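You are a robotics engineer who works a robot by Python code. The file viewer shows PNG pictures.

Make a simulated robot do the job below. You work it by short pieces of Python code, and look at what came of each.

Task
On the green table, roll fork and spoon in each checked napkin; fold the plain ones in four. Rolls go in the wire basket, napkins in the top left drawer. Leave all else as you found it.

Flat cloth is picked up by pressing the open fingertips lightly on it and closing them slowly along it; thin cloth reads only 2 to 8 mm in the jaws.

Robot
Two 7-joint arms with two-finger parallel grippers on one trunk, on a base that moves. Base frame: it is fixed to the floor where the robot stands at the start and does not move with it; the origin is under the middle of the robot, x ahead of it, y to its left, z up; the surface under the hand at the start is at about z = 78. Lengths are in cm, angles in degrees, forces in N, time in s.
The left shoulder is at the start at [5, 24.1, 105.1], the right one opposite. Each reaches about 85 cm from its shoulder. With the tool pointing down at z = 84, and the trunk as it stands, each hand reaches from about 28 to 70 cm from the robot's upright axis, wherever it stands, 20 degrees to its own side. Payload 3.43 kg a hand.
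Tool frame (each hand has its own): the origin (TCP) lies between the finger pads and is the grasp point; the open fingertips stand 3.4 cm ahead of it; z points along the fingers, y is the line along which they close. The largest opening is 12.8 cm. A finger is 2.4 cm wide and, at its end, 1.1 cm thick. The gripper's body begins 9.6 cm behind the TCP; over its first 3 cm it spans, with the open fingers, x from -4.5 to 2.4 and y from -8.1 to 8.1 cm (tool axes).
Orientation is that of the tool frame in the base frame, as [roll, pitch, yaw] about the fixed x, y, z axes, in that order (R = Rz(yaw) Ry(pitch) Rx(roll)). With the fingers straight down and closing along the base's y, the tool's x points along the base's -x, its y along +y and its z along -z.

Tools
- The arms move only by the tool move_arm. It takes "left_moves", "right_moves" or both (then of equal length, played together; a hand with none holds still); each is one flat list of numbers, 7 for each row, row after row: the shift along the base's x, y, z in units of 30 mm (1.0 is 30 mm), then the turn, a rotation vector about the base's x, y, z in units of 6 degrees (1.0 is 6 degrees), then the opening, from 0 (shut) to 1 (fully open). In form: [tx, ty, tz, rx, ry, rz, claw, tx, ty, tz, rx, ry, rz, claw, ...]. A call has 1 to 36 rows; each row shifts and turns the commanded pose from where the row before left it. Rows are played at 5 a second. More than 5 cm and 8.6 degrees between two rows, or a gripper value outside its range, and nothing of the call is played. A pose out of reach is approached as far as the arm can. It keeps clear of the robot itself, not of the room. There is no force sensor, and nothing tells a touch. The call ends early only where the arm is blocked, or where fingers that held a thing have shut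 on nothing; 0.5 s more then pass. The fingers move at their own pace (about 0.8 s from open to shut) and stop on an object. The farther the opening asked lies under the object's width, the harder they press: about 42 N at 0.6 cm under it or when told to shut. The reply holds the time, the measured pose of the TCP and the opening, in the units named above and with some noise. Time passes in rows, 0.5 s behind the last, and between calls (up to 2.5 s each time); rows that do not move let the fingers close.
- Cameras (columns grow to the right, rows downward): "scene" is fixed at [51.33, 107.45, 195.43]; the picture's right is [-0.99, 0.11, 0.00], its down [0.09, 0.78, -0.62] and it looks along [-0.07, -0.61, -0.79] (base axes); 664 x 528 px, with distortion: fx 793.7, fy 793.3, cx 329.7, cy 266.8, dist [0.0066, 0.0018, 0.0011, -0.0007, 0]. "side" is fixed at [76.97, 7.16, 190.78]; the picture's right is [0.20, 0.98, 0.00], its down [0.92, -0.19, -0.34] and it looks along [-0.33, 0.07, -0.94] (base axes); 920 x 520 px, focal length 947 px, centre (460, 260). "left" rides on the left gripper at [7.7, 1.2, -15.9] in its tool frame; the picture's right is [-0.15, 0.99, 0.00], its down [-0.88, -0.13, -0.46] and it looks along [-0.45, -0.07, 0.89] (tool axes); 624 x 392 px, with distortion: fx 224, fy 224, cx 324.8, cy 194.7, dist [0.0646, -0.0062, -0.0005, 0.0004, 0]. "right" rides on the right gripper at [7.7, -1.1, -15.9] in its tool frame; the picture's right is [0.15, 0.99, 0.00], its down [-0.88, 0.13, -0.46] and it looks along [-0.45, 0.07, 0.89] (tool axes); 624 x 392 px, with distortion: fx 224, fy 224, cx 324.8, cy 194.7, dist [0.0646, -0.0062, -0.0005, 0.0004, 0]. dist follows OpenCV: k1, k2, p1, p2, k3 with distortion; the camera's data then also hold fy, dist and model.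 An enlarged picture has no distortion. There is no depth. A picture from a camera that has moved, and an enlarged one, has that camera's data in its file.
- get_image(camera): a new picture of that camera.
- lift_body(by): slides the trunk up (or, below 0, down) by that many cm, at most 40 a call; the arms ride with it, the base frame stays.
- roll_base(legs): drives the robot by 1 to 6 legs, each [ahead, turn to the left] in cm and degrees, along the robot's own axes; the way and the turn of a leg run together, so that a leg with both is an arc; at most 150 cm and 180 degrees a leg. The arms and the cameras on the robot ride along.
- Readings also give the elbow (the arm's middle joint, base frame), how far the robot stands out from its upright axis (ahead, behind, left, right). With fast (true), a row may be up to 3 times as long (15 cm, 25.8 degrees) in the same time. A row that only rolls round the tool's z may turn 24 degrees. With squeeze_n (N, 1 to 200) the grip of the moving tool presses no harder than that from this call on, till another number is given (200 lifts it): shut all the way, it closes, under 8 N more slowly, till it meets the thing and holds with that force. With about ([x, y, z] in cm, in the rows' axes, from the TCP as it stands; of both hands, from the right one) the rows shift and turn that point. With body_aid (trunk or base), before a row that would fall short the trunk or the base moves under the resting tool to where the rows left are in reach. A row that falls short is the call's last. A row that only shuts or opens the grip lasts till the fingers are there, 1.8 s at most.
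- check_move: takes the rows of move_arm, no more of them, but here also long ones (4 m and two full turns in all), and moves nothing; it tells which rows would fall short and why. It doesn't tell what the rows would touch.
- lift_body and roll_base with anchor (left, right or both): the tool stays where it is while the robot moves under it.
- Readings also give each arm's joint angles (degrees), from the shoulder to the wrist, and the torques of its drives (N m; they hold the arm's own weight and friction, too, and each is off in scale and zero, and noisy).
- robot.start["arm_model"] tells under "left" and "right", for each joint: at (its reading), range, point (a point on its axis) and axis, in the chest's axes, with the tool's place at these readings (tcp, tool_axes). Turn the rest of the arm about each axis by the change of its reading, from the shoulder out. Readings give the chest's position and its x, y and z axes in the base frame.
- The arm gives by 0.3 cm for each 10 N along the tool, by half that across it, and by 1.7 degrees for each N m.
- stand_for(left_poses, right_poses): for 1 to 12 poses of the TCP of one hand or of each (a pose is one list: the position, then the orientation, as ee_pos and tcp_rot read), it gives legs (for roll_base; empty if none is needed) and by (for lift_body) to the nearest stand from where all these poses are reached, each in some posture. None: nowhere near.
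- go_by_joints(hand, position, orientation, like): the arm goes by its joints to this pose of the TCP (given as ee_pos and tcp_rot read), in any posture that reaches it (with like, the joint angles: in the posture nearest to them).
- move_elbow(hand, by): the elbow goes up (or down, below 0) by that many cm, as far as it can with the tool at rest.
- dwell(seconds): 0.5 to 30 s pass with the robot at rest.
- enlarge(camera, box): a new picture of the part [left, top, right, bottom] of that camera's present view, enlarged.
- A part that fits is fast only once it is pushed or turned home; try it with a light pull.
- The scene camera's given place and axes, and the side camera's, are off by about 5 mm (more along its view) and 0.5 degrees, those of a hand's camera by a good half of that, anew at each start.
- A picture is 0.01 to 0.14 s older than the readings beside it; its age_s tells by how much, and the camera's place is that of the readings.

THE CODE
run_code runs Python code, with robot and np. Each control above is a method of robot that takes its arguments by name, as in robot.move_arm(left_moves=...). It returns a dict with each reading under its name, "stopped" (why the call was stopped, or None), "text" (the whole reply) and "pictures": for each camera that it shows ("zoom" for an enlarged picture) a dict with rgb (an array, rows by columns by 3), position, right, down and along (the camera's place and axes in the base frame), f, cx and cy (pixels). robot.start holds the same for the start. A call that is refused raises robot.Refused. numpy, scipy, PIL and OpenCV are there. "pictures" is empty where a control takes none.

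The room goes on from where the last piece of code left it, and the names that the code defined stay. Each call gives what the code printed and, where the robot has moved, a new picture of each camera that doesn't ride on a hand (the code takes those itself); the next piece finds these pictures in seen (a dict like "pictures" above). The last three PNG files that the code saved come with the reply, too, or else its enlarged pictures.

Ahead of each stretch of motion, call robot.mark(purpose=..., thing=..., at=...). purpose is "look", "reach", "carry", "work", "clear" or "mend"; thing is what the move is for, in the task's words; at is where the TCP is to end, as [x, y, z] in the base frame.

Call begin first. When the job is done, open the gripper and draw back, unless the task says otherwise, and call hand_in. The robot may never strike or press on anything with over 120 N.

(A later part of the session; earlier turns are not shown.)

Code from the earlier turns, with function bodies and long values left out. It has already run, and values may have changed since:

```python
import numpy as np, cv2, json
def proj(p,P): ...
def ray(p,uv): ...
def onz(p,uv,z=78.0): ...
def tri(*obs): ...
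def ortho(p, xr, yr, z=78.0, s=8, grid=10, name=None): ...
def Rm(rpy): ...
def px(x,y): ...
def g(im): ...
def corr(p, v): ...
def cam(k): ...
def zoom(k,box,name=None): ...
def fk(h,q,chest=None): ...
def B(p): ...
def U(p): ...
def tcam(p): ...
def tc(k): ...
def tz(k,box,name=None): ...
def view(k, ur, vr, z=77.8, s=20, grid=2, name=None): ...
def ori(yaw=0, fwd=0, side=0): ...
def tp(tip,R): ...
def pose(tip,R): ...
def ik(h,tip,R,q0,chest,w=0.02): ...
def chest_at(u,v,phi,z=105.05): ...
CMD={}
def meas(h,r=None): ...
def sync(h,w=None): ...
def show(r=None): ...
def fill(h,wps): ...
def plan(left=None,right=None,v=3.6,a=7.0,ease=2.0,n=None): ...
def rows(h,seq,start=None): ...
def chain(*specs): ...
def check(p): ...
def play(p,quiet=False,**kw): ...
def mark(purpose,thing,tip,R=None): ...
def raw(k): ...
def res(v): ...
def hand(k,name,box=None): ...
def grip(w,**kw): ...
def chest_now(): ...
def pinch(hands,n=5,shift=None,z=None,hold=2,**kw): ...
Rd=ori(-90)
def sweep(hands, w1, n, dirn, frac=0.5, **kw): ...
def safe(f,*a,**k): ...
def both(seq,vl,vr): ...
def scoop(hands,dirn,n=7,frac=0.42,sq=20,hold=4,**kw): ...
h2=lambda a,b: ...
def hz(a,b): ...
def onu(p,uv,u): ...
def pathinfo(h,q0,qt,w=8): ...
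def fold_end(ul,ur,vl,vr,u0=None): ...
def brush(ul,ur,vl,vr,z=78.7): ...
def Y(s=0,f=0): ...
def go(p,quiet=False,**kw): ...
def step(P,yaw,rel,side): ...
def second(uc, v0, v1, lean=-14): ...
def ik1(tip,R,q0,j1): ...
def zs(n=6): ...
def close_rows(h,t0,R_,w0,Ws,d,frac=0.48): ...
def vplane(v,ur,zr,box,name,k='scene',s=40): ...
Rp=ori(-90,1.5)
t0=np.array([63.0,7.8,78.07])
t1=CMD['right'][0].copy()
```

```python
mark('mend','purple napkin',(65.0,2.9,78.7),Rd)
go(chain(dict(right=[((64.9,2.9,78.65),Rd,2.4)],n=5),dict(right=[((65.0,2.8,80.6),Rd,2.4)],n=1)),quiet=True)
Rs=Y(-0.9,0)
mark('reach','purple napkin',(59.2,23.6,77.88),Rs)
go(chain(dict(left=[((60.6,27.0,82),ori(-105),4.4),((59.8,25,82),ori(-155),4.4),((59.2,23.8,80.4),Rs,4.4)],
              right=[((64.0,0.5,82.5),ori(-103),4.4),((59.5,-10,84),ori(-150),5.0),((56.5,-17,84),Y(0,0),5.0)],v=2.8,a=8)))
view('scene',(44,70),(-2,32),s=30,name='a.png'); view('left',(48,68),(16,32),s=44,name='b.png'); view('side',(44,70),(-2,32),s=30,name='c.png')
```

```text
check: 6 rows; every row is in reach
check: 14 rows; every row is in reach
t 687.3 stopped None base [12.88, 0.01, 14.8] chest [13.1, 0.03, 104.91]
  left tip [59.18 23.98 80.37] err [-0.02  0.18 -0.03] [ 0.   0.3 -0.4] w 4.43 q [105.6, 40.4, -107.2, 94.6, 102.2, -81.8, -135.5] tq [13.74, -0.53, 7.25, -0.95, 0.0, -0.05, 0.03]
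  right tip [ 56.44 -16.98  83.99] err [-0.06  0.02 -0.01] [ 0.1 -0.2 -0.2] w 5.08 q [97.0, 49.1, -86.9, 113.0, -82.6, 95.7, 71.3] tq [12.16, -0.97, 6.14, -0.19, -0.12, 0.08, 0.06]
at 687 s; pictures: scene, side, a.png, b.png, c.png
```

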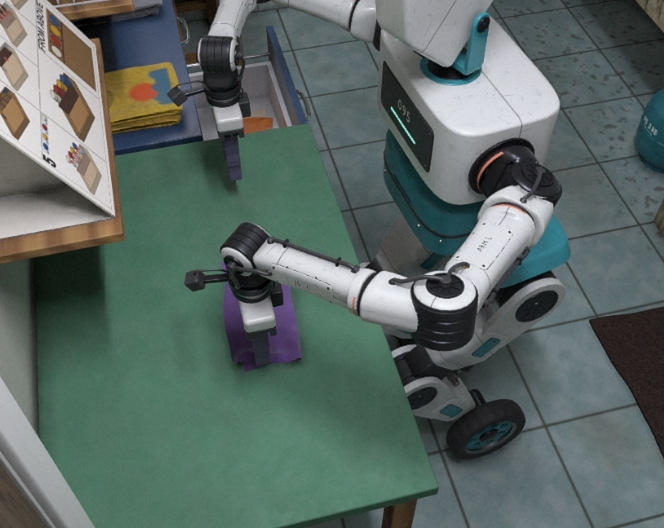

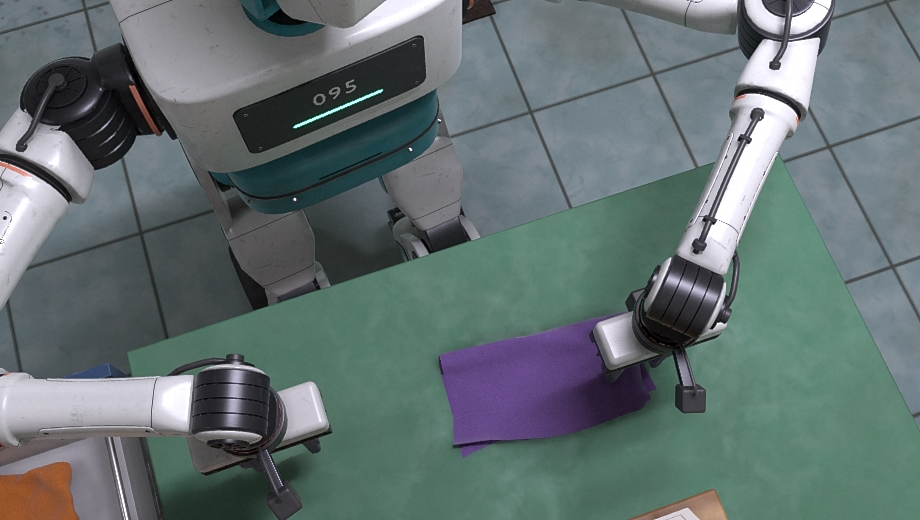

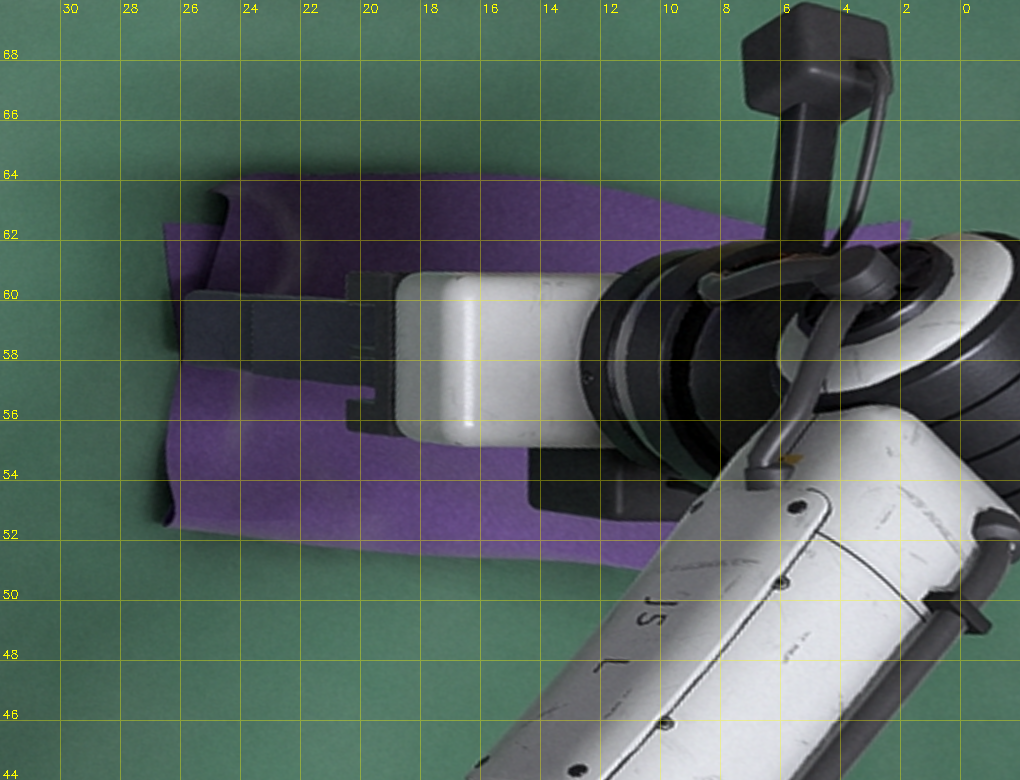

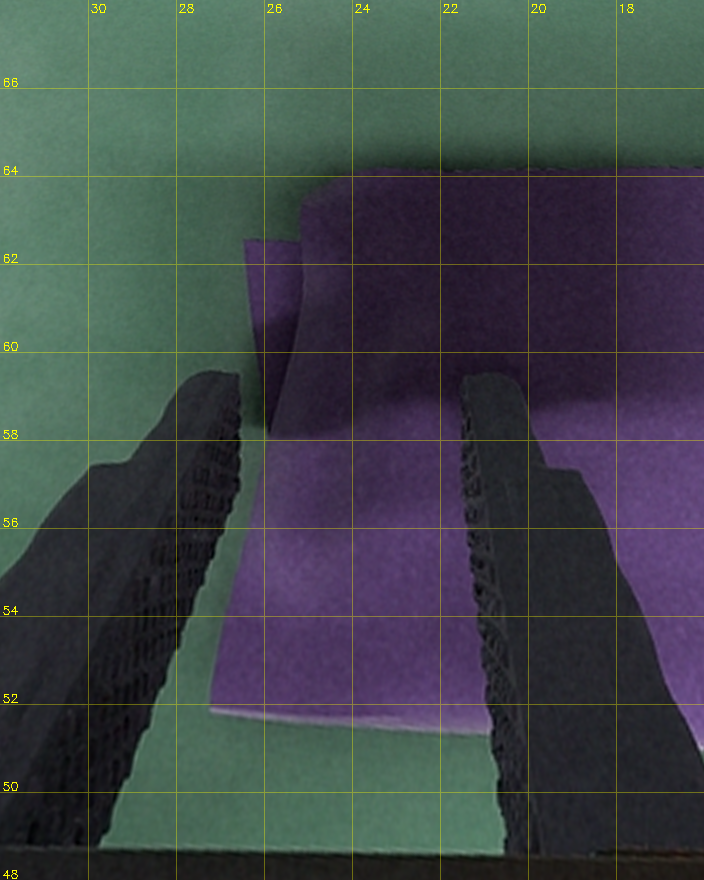

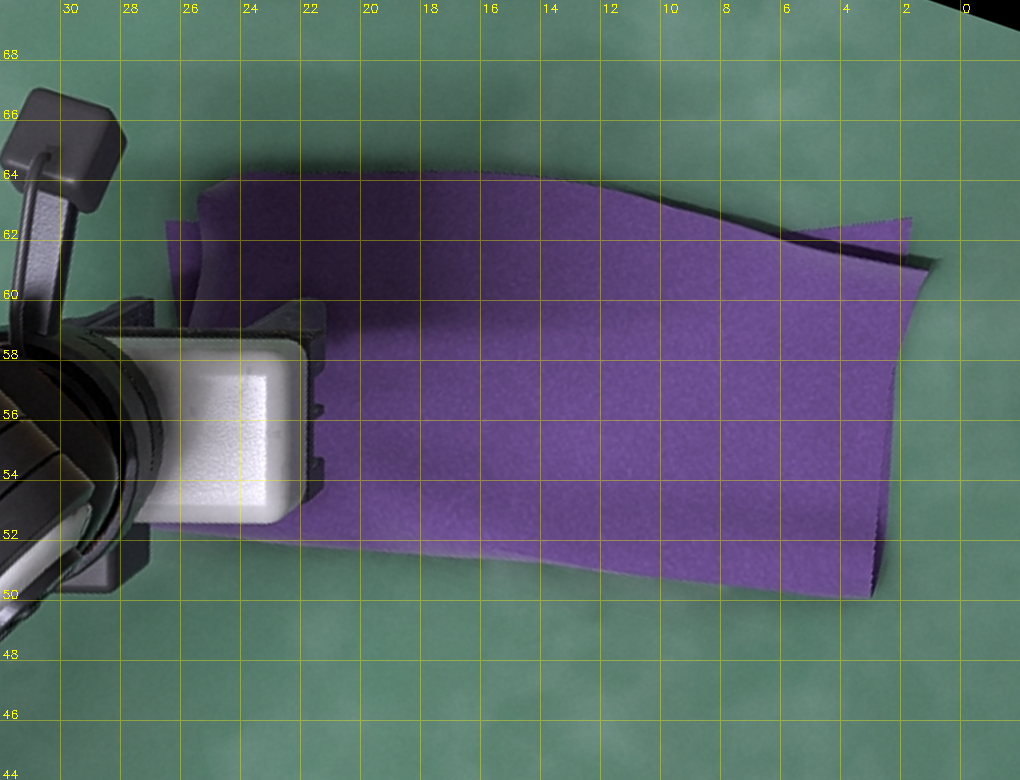

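```python
Rs=Y(-1.6,0); t0=np.array([59.6,23.12,77.86])
mark('reach','purple napkin',t0,Rs)
go(chain(dict(left=[((59.6,24.05,79.0),Rs,3.9),((59.6,23.95,78.45),Rs,3.9)],v=0.8),
         dict(left=[((59.6,23.15,78.3),Rs,3.9)],n=3),dict(left=[(t0,Rs,3.9)],n=2)))
view('left',(52,66),(18,30),s=60,name='a.png'); tz('scene',[225,330,315,385],'b.png')
```

```text
check: 10 rows; every row is in reach
t 689.4 stopped None base [12.87, 0.01, 14.8] chest [13.06, -0.0, 104.93]
  left tip [59.58 23.34 78.19] err [-0.02  0.22  0.33] [ 0.1 -0.2 -0.3] w 3.92 q [102.7, 39.7, -107.3, 94.2, 100.2, -79.2, -134.9] tq [10.54, -1.49, 5.17, -1.04, -0.11, 0.29, 0.07]
  right tip [ 56.4  -17.    84.02] err [-0.1  -0.    0.02] [-0.  -0.2 -0.1] w 5.08 q [97.0, 49.1, -87.0, 113.0, -82.6, 95.7, 71.2] tq [11.31, -0.69, 6.44, -0.19, -0.07, -0.08, -0.02]
at 689 s; pictures: scene, side, a.png, b.png
```

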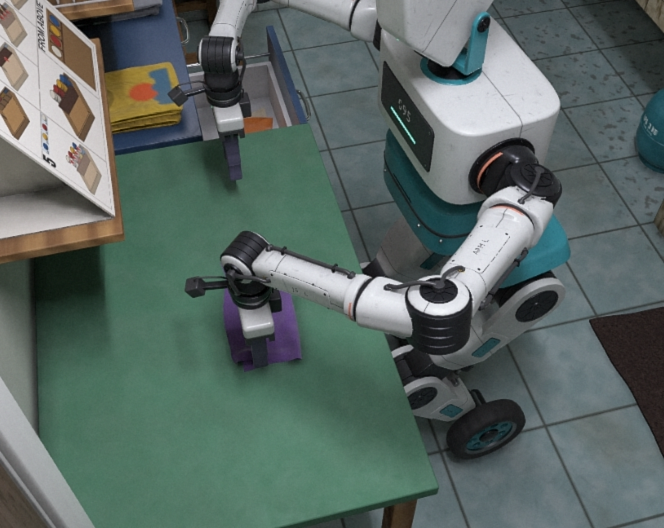

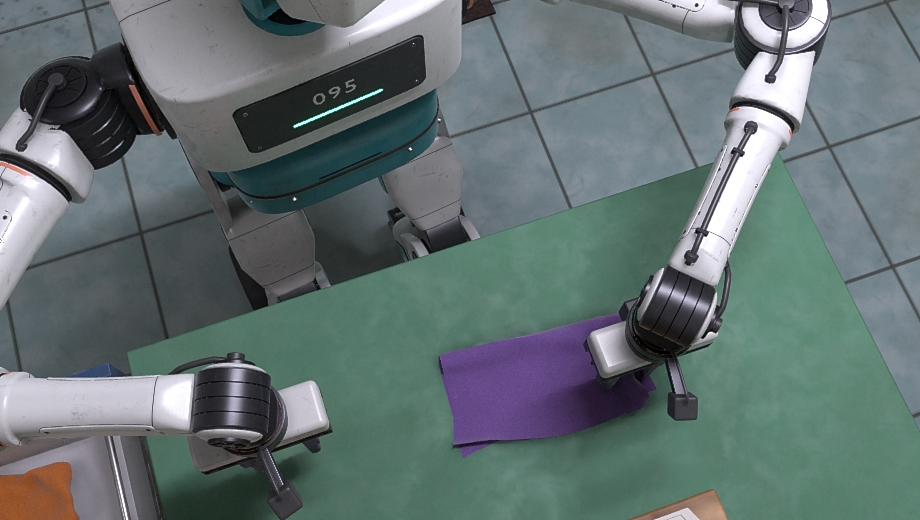

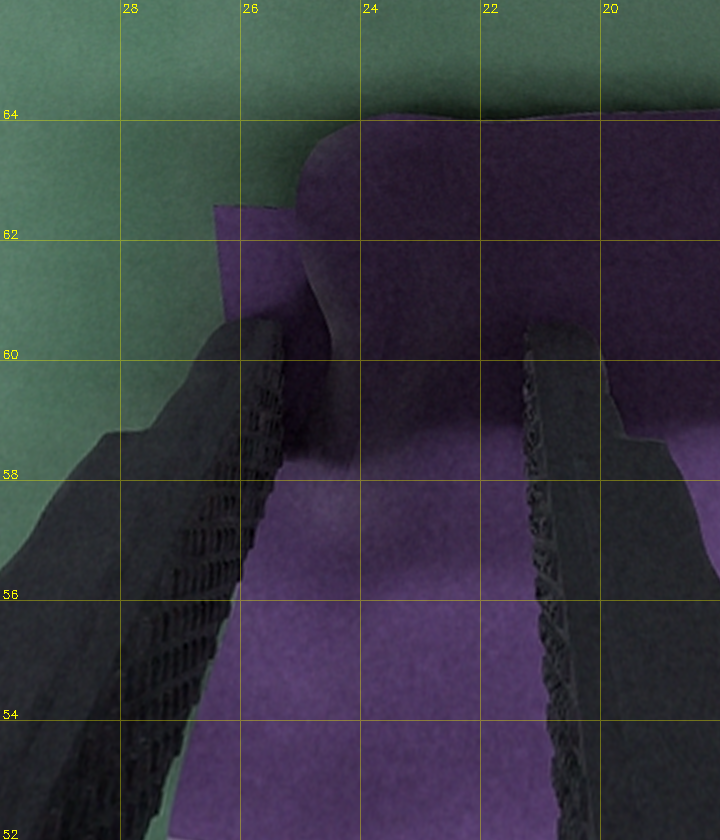

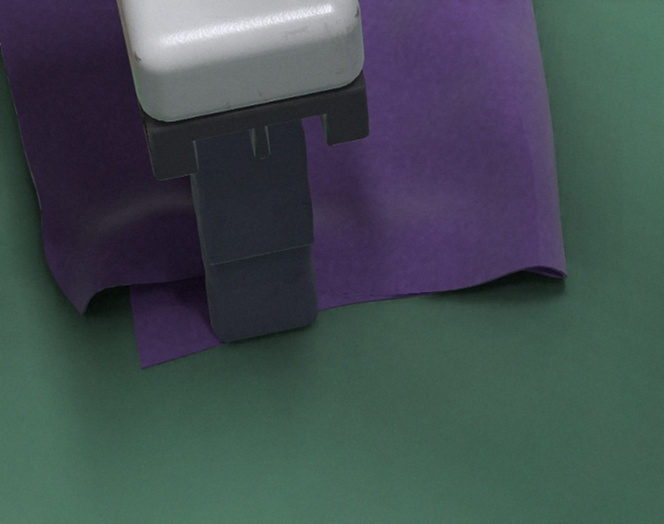

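```python
mark('work','purple napkin',(59.6,21.4,77.88),Rs)
play(close_rows('left',t0,Rs,3.9,[3.55,3.2,2.85,2.5,2.1,1.7,1.3,0,0,0,0],(0,-1,0),frac=0.45),squeeze_n=25)
hand('left','b.png',[240,90,440,250]); tz('scene',[225,325,315,380],'a.png')
```

```text
t 692.7 stopped None base [12.88, 0.01, 14.8] chest [13.06, 0.02, 104.91]
  left tip [59.64 21.64 78.13] err [0.04 0.27 0.27] [ 0.2 -0.1 -0.1] w 0.22 q [102.2, 37.4, -106.6, 94.0, 100.0, -79.2, -132.5] tq [10.93, -1.98, 5.62, -0.42, 0.28, 0.64, -0.04]
  right tip [ 56.41 -16.99  84.01] err [-0.09  0.01  0.01] [-0.  -0.2 -0.1] w 5.08 q [97.0, 49.1, -87.0, 113.0, -82.6, 95.8, 71.2] tq [11.74, -0.66, 6.49, -0.25, -0.03, -0.02, 0.0]
at 693 s; pictures: scene, side, b.png, a.png
```

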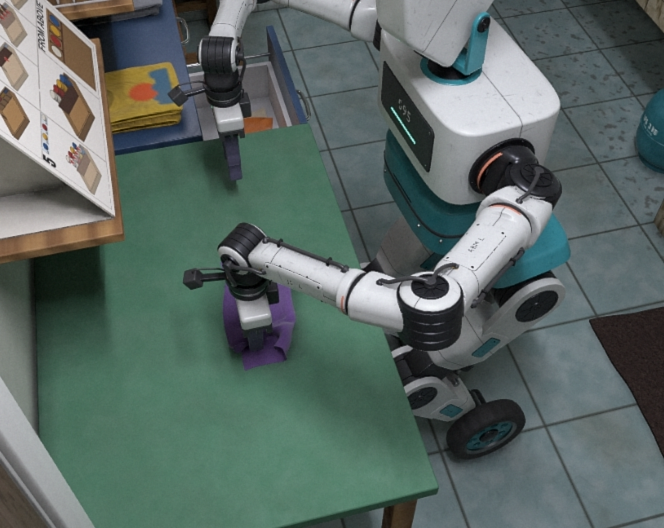

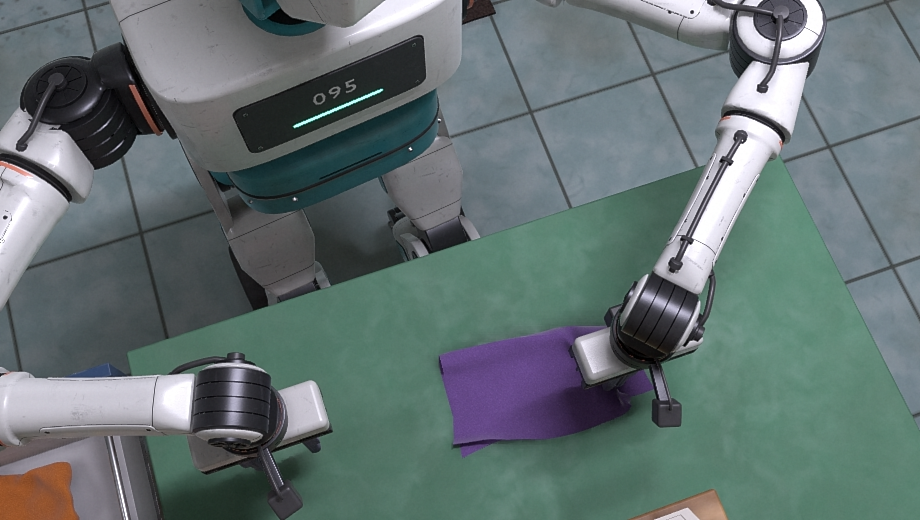

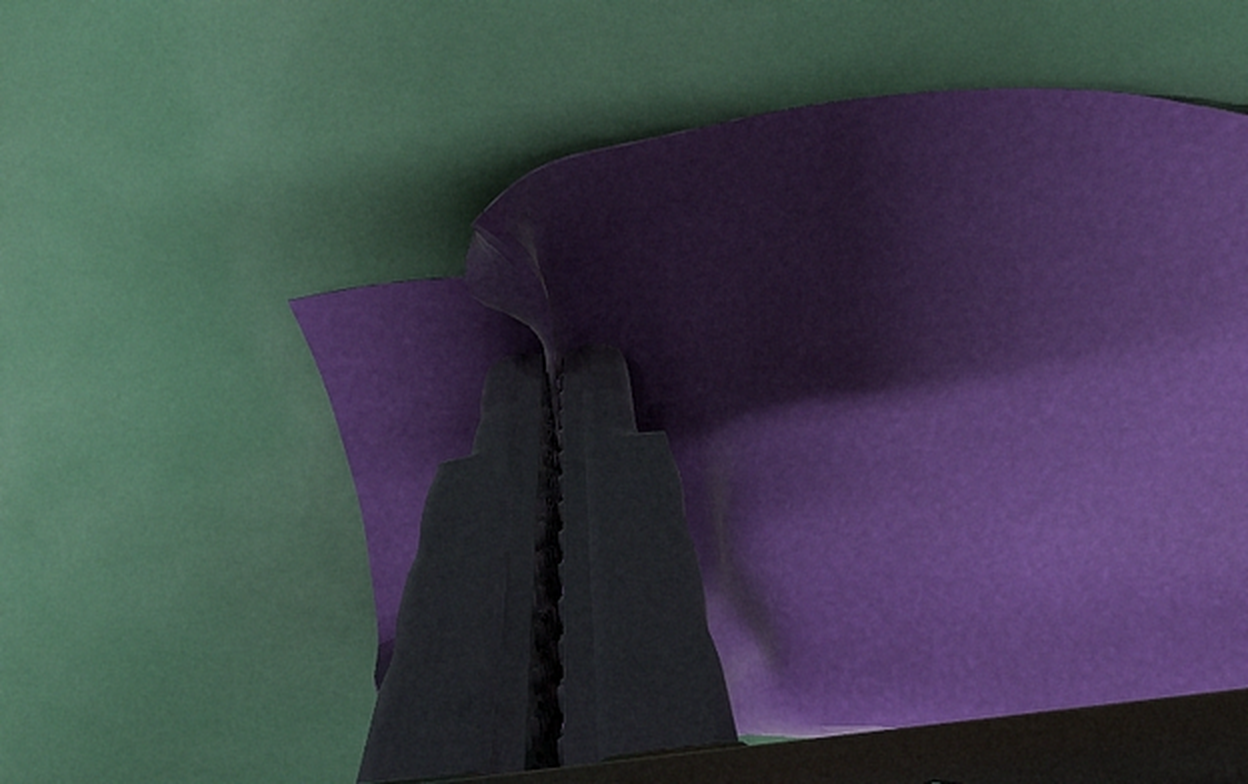

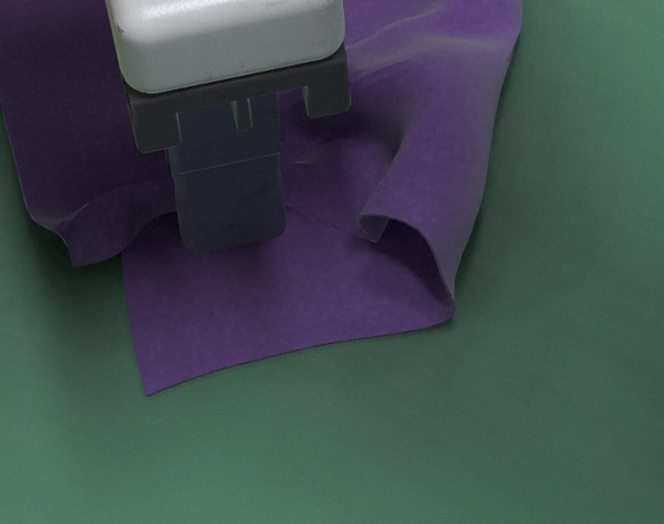

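```python
mark('mend','purple napkin',(59.2,23.9,77.85),Y(-1,0))
c=CMD['left'][0].copy(); print(c)
go(chain(dict(left=[((59.6,21.5,78.75),Y(0,0),1.5)],n=1),dict(left=[((59.5,22.1,78.9),Y(0,0),3.0)],n=2),dict(left=[((59.4,23.0,78.9),Y(0,0),4.9)],n=2),dict(left=[((59.3,23.9,78.8),Y(-1,0),4.9)],n=3)))
view('left',(50,66),(16,30),s=54,name='a.png'); tz('scene',[225,325,315,380],'b.png'); view('side',(44,70),(-2,32),s=30,name='c.png')
```

```text
[59.6   21.365 77.86 ]
check: 8 rows; every row is in reach
t 694.6 stopped None base [12.88, 0.01, 14.8] chest [13.1, 0.02, 104.97]
  left tip [59.24 24.04 78.77] err [-0.06  0.14 -0.03] [ 0.3  0.2 -0.2] w 4.9 q [103.9, 40.3, -107.8, 94.8, 100.6, -80.2, -135.1] tq [13.11, -0.62, 6.86, -0.94, -0.14, 0.08, 0.03]
  right tip [ 56.43 -17.    84.  ] err [-0.07  0.    0.  ] [-0.  -0.1 -0.1] w 5.08 q [96.9, 49.1, -87.0, 113.0, -82.7, 95.7, 71.2] tq [11.89, -0.58, 6.54, -0.39, -0.03, 0.02, -0.02]
at 695 s; pictures: scene, side, a.png, b.png, c.png
```

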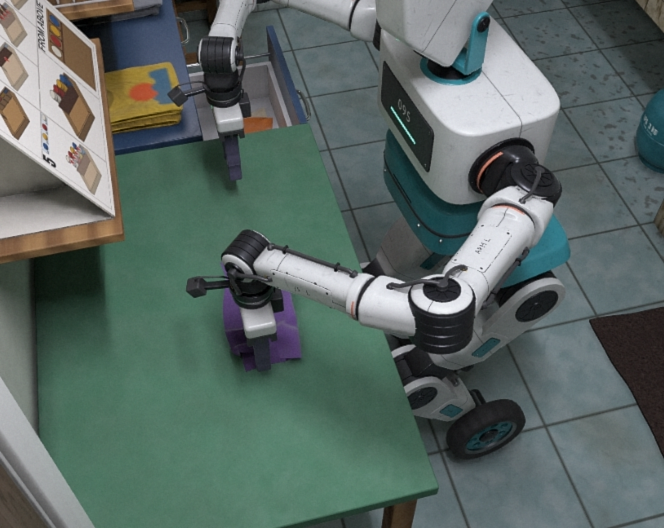

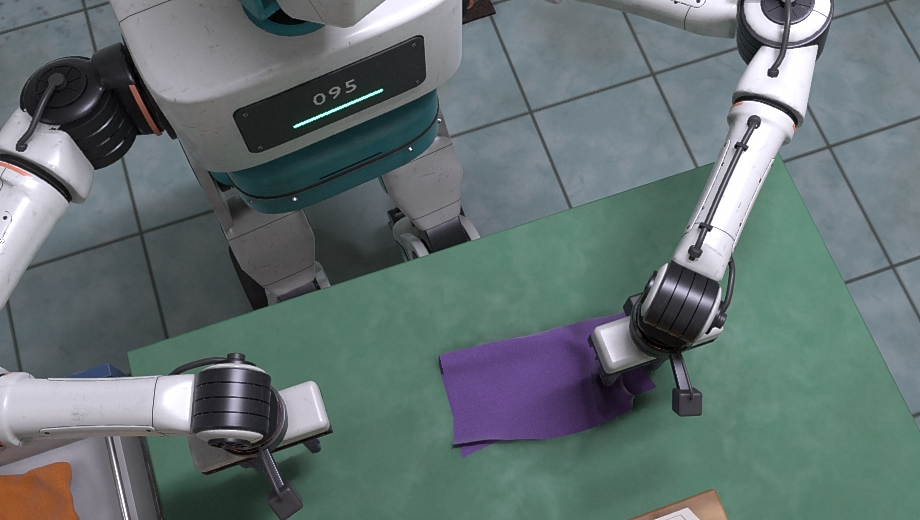

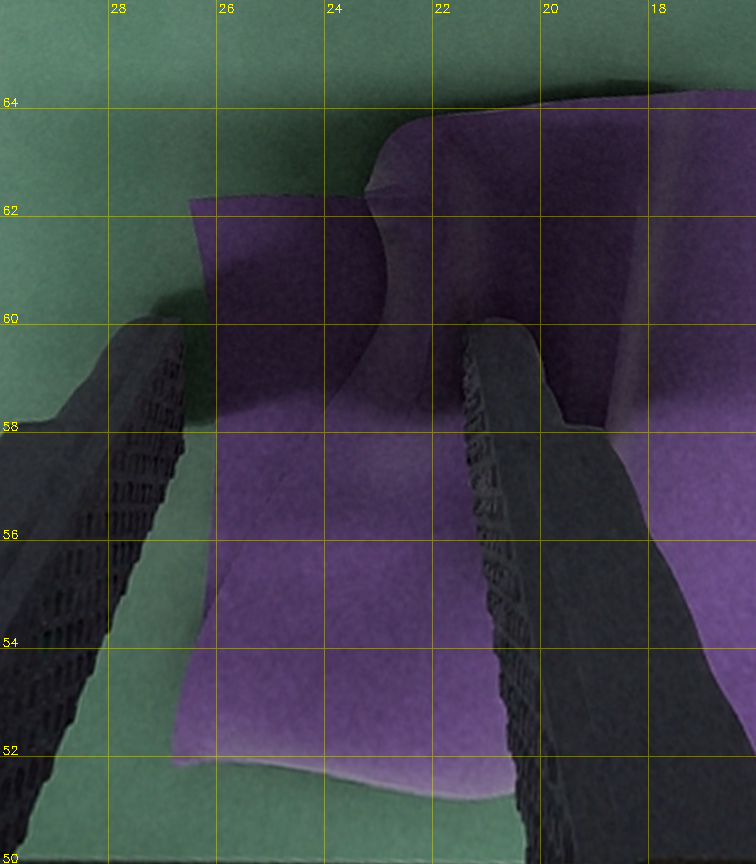

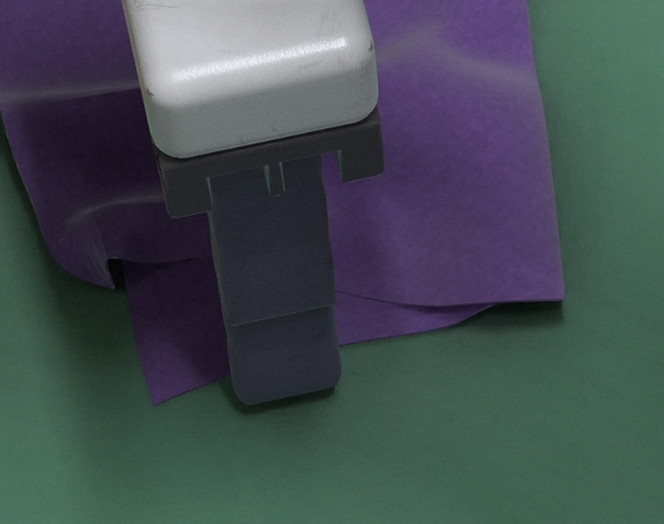

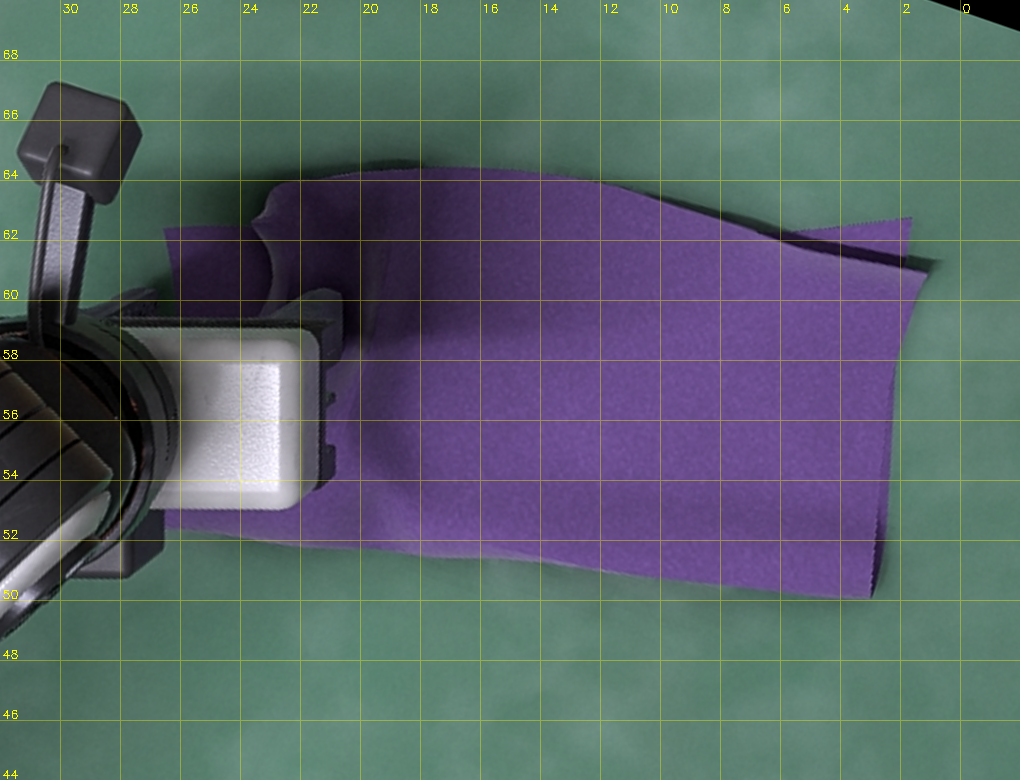

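```python
t0=np.array([59.3,23.9,77.8]); 
go(chain(dict(left=[(t0,Y(-1.3,0),4.9)],n=3)))
Ws=[4.55,4.2,3.85,3.5,3.15,2.8,2.8]
p=close_rows('left',t0,Y(-1.3,0),4.9,Ws,(0,-1,0),frac=0.45)
for r_,w in zip(p['left'],Ws): r_[1]=Y(-np.degrees(0.135/(w+1.1)),0)
mark('work','purple napkin',(59.3,21.7,77.8),Y(-2,0))
play(p,squeeze_n=25)
hand('left','a.png',[240,90,440,250]); tz('scene',[225,325,315,380],'b.png')
```

```text
check: 3 rows; every row is in reach
t 695.7 stopped None base [12.87, 0.02, 14.8] chest [13.06, 0.01, 104.98]
  left tip [59.25 24.03 78.07] err [-0.05  0.13  0.27] [-0.1  0.2 -0.2] w 4.9 q [102.9, 40.6, -107.8, 94.6, 100.2, -79.2, -135.5] tq [10.56, -1.01, 5.64, -0.66, -0.25, 0.45, -0.02]
  right tip [ 56.41 -16.99  84.01] err [-0.09  0.01  0.01] [-0.  -0.2 -0.1] w 5.08 q [96.9, 49.1, -87.0, 113.0, -82.7, 95.7, 71.2] tq [11.32, -0.7, 6.56, -0.31, -0.02, -0.01, 0.0]
t 697.4 stopped None base [12.88, 0.02, 14.8] chest [13.06, 0.02, 104.97]
  left tip [59.32 23.23 78.08] err [0.02 0.27 0.28] [ 0.2 -0.3 -0.2] w 2.7 q [102.6, 40.2, -107.3, 95.1, 100.0, -78.7, -134.4] tq [10.52, -2.25, 5.55, -0.36, 0.27, 0.48, -0.02]
  right tip [ 56.41 -16.98  84.01] err [-0.09  0.02  0.01] [-0.  -0.2 -0.1] w 5.08 q [96.9, 49.1, -87.0, 113.0, -82.7, 95.7, 71.2] tq [11.75, -0.76, 6.4, -0.34, -0.01, 0.0, -0.02]
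at 697 s; pictures: scene, side, a.png, b.png
```

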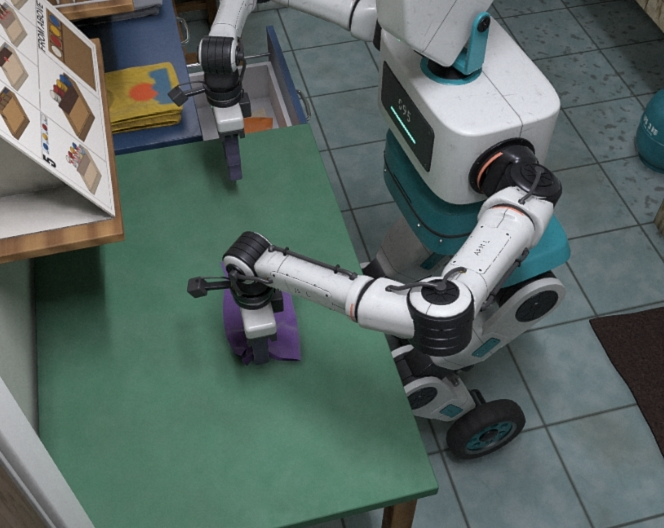

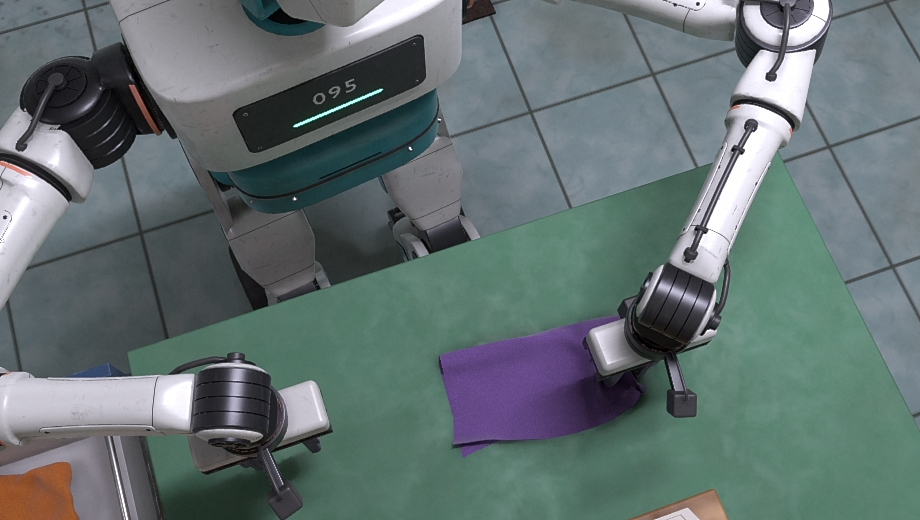

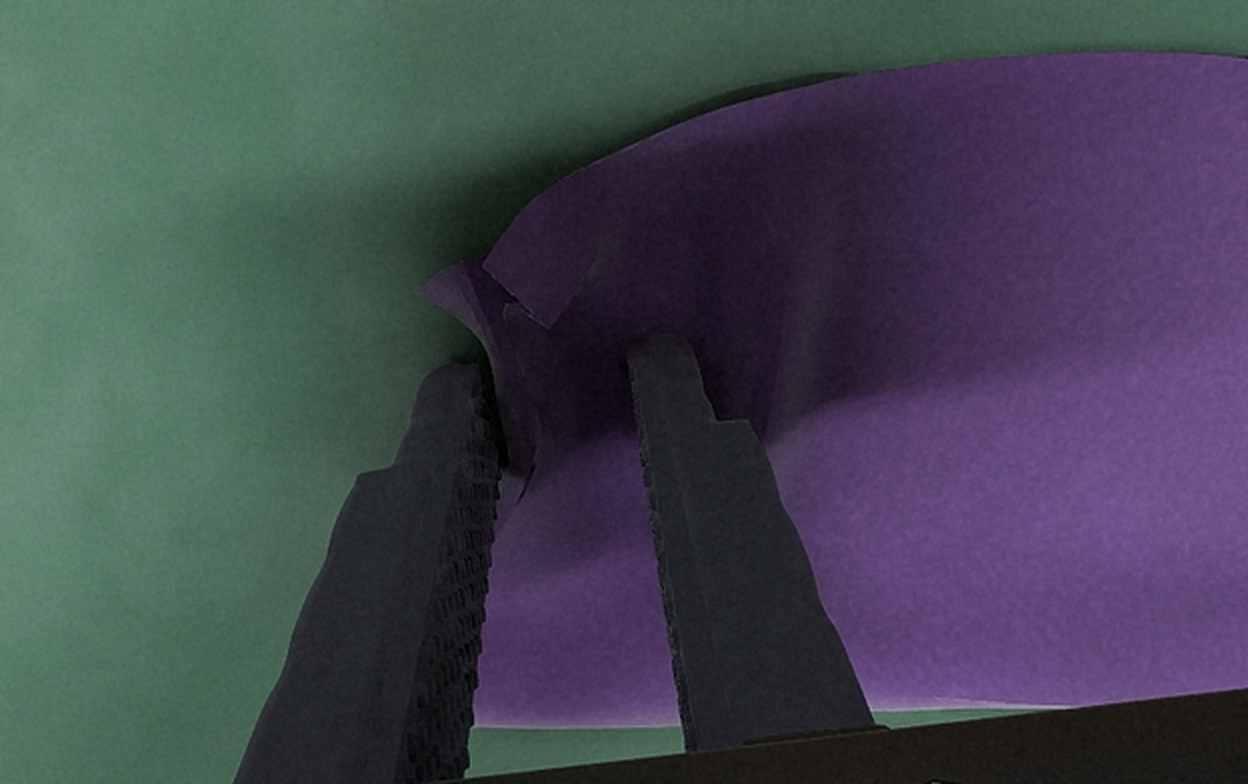

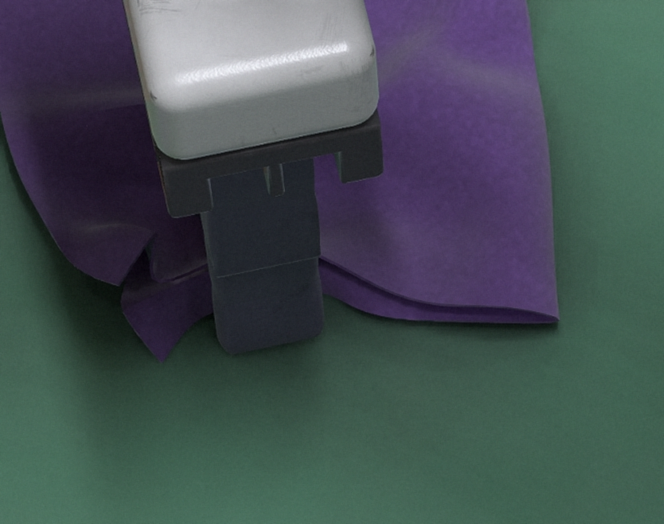

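```python
t1=CMD['left'][0].copy(); R1=CMD['left'][1]
p=close_rows('left',t1,R1,2.8,[2.4,2.05,1.7,1.3,0,0,0,0],(0,-1,0),frac=0.45)
play(p,squeeze_n=25)
v0=CMD['left'][0][1]; print(v0)
go(chain(dict(left=[((59.3,v0-0.05,79.0),R1,0),((59.2,v0-0.4,80.4),Y(-1,0),0)],v=0.8)),squeeze_n=25)
hand('left','b.png',[240,90,440,250]); tz('scene',[225,320,315,380],'a.png'); view('side',(44,70),(-2,32),s=30,name='c.png')
```

```text
t 700.0 stopped None base [12.88, 0.01, 14.8] chest [13.06, 0.02, 104.97]
  left tip [59.33 22.08 78.11] err [0.03 0.38 0.31] [ 0.4 -0.3 -0.1] w 0.25 q [102.3, 38.6, -106.8, 95.1, 99.8, -78.9, -132.7] tq [10.59, -3.0, 5.76, 0.04, 0.54, 0.83, 0.0]
  right tip [ 56.41 -16.98  84.02] err [-0.09  0.02  0.02] [-0.  -0.2 -0.1] w 5.08 q [96.9, 49.1, -87.0, 113.0, -82.7, 95.7, 71.2] tq [11.77, -0.64, 6.48, -0.36, -0.01, -0.01, -0.01]
21.694999999999997
check: 6 rows; every row is in reach
t 701.6 stopped None base [12.88, 0.01, 14.8] chest [13.1, 0.02, 104.99]
  left tip [59.15 21.45 80.4 ] err [-0.05  0.16  0.  ] [-0.2  0.2 -0.3] w 0.25 q [105.1, 37.5, -106.5, 94.9, 102.4, -81.3, -132.3] tq [13.56, -1.07, 7.22, -1.53, 0.03, -0.12, -0.02]
  right tip [ 56.43 -16.99  84.  ] err [-0.07  0.01  0.  ] [-0.  -0.1 -0.1] w 5.08 q [96.9, 49.1, -87.0, 113.0, -82.7, 95.7, 71.2] tq [11.57, -0.51, 6.52, -0.32, -0.02, -0.02, 0.0]
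at 702 s; pictures: scene, side, b.png, a.png, c.png
```

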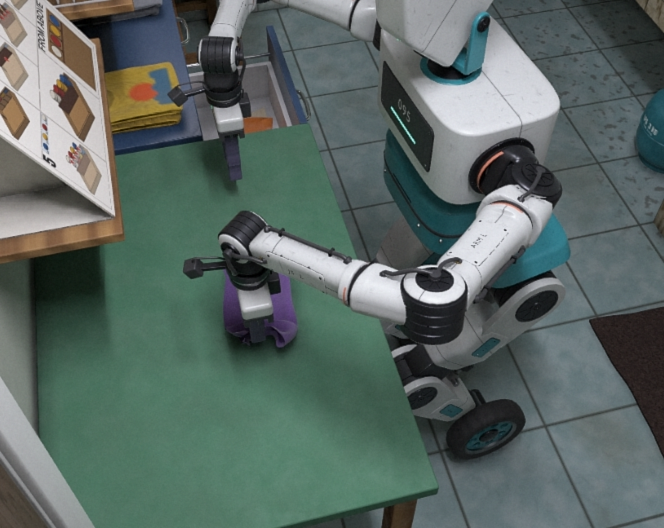

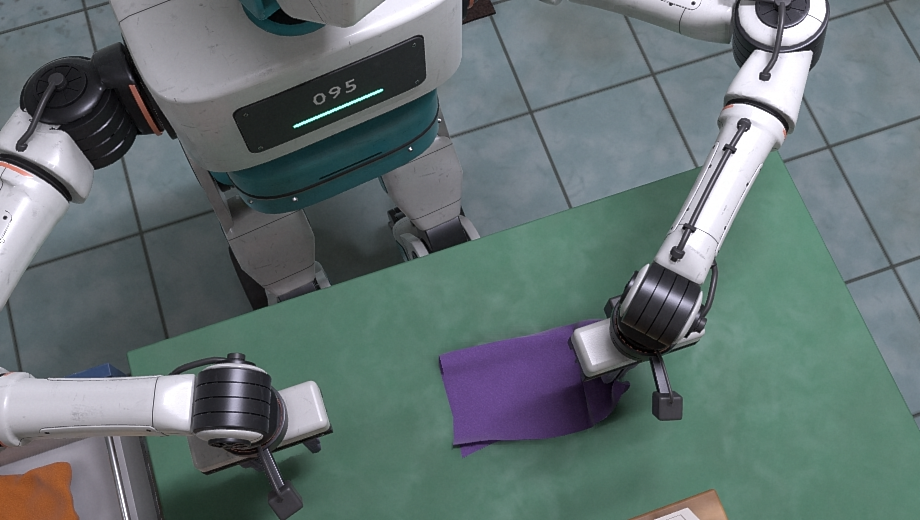

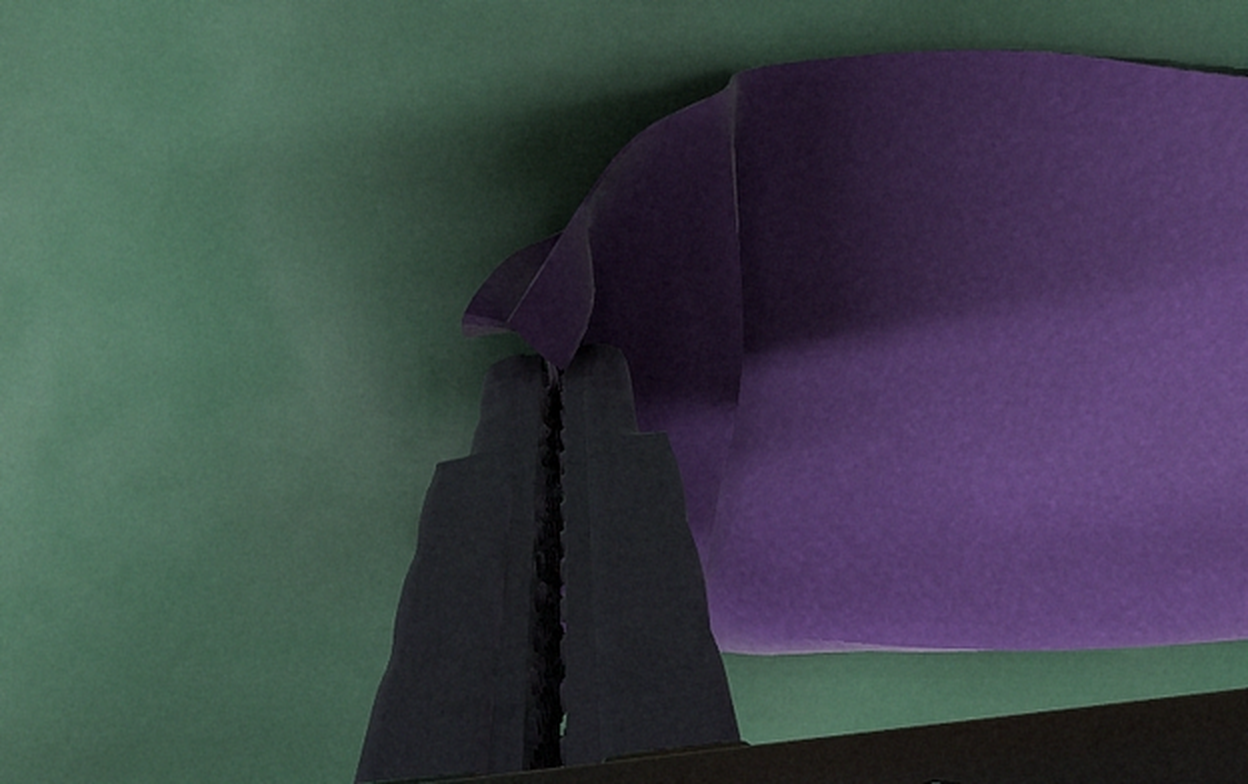

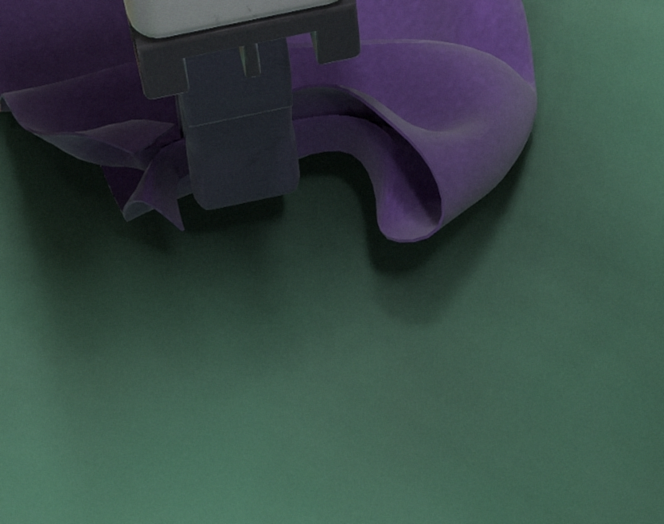

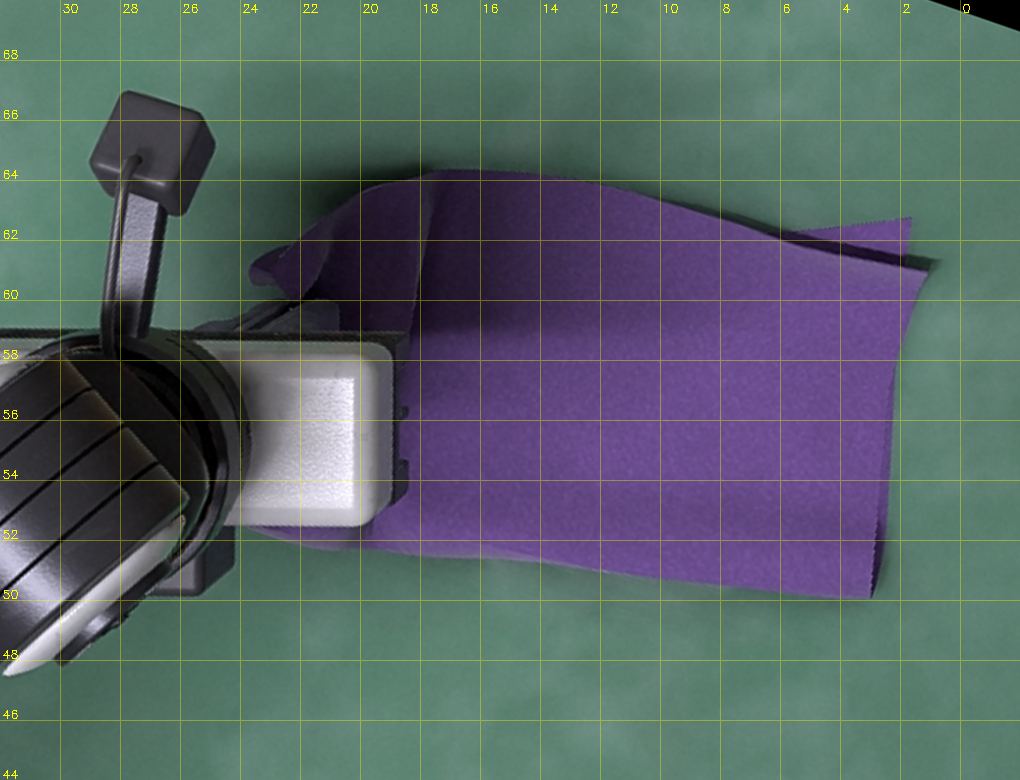

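```python
mark('work','purple napkin',(59.0,8.8,84),Y(9,0))
go(chain(dict(left=[((59.1,18.4,83.8),Y(2,0),0),((59.0,14.0,85.8),Y(6,0),0),((59.0,9.0,84.0),Y(9,0),0)],v=1.3)),squeeze_n=25)
hand('left','b.png',[180,70,460,270]); tz('scene',[205,250,325,350],'a.png'); view('right',(44,70),(-4,20),s=30,name='c.png')
```

```text
check: 14 rows; every row is in reach
t 704.7 stopped None base [12.88, 0.01, 14.8] chest [13.1, 0.03, 104.89]
  left tip [58.98  9.15 84.03] err [-0.02  0.15  0.03] [-0.1  0.1 -0.2] w 0.25 q [109.3, 11.6, -105.1, 84.9, 106.1, -89.2, -117.4] tq [13.94, 1.49, 6.22, -1.79, -0.21, -0.09, 0.02]
  right tip [ 56.44 -16.99  84.01] err [-0.06  0.01  0.01] [-0.  -0.2 -0.1] w 5.08 q [97.0, 49.1, -87.0, 113.0, -82.6, 95.8, 71.2] tq [11.86, -0.57, 6.48, -0.33, -0.05, -0.05, -0.02]
at 705 s; pictures: scene, side, b.png, a.png, c.png
```

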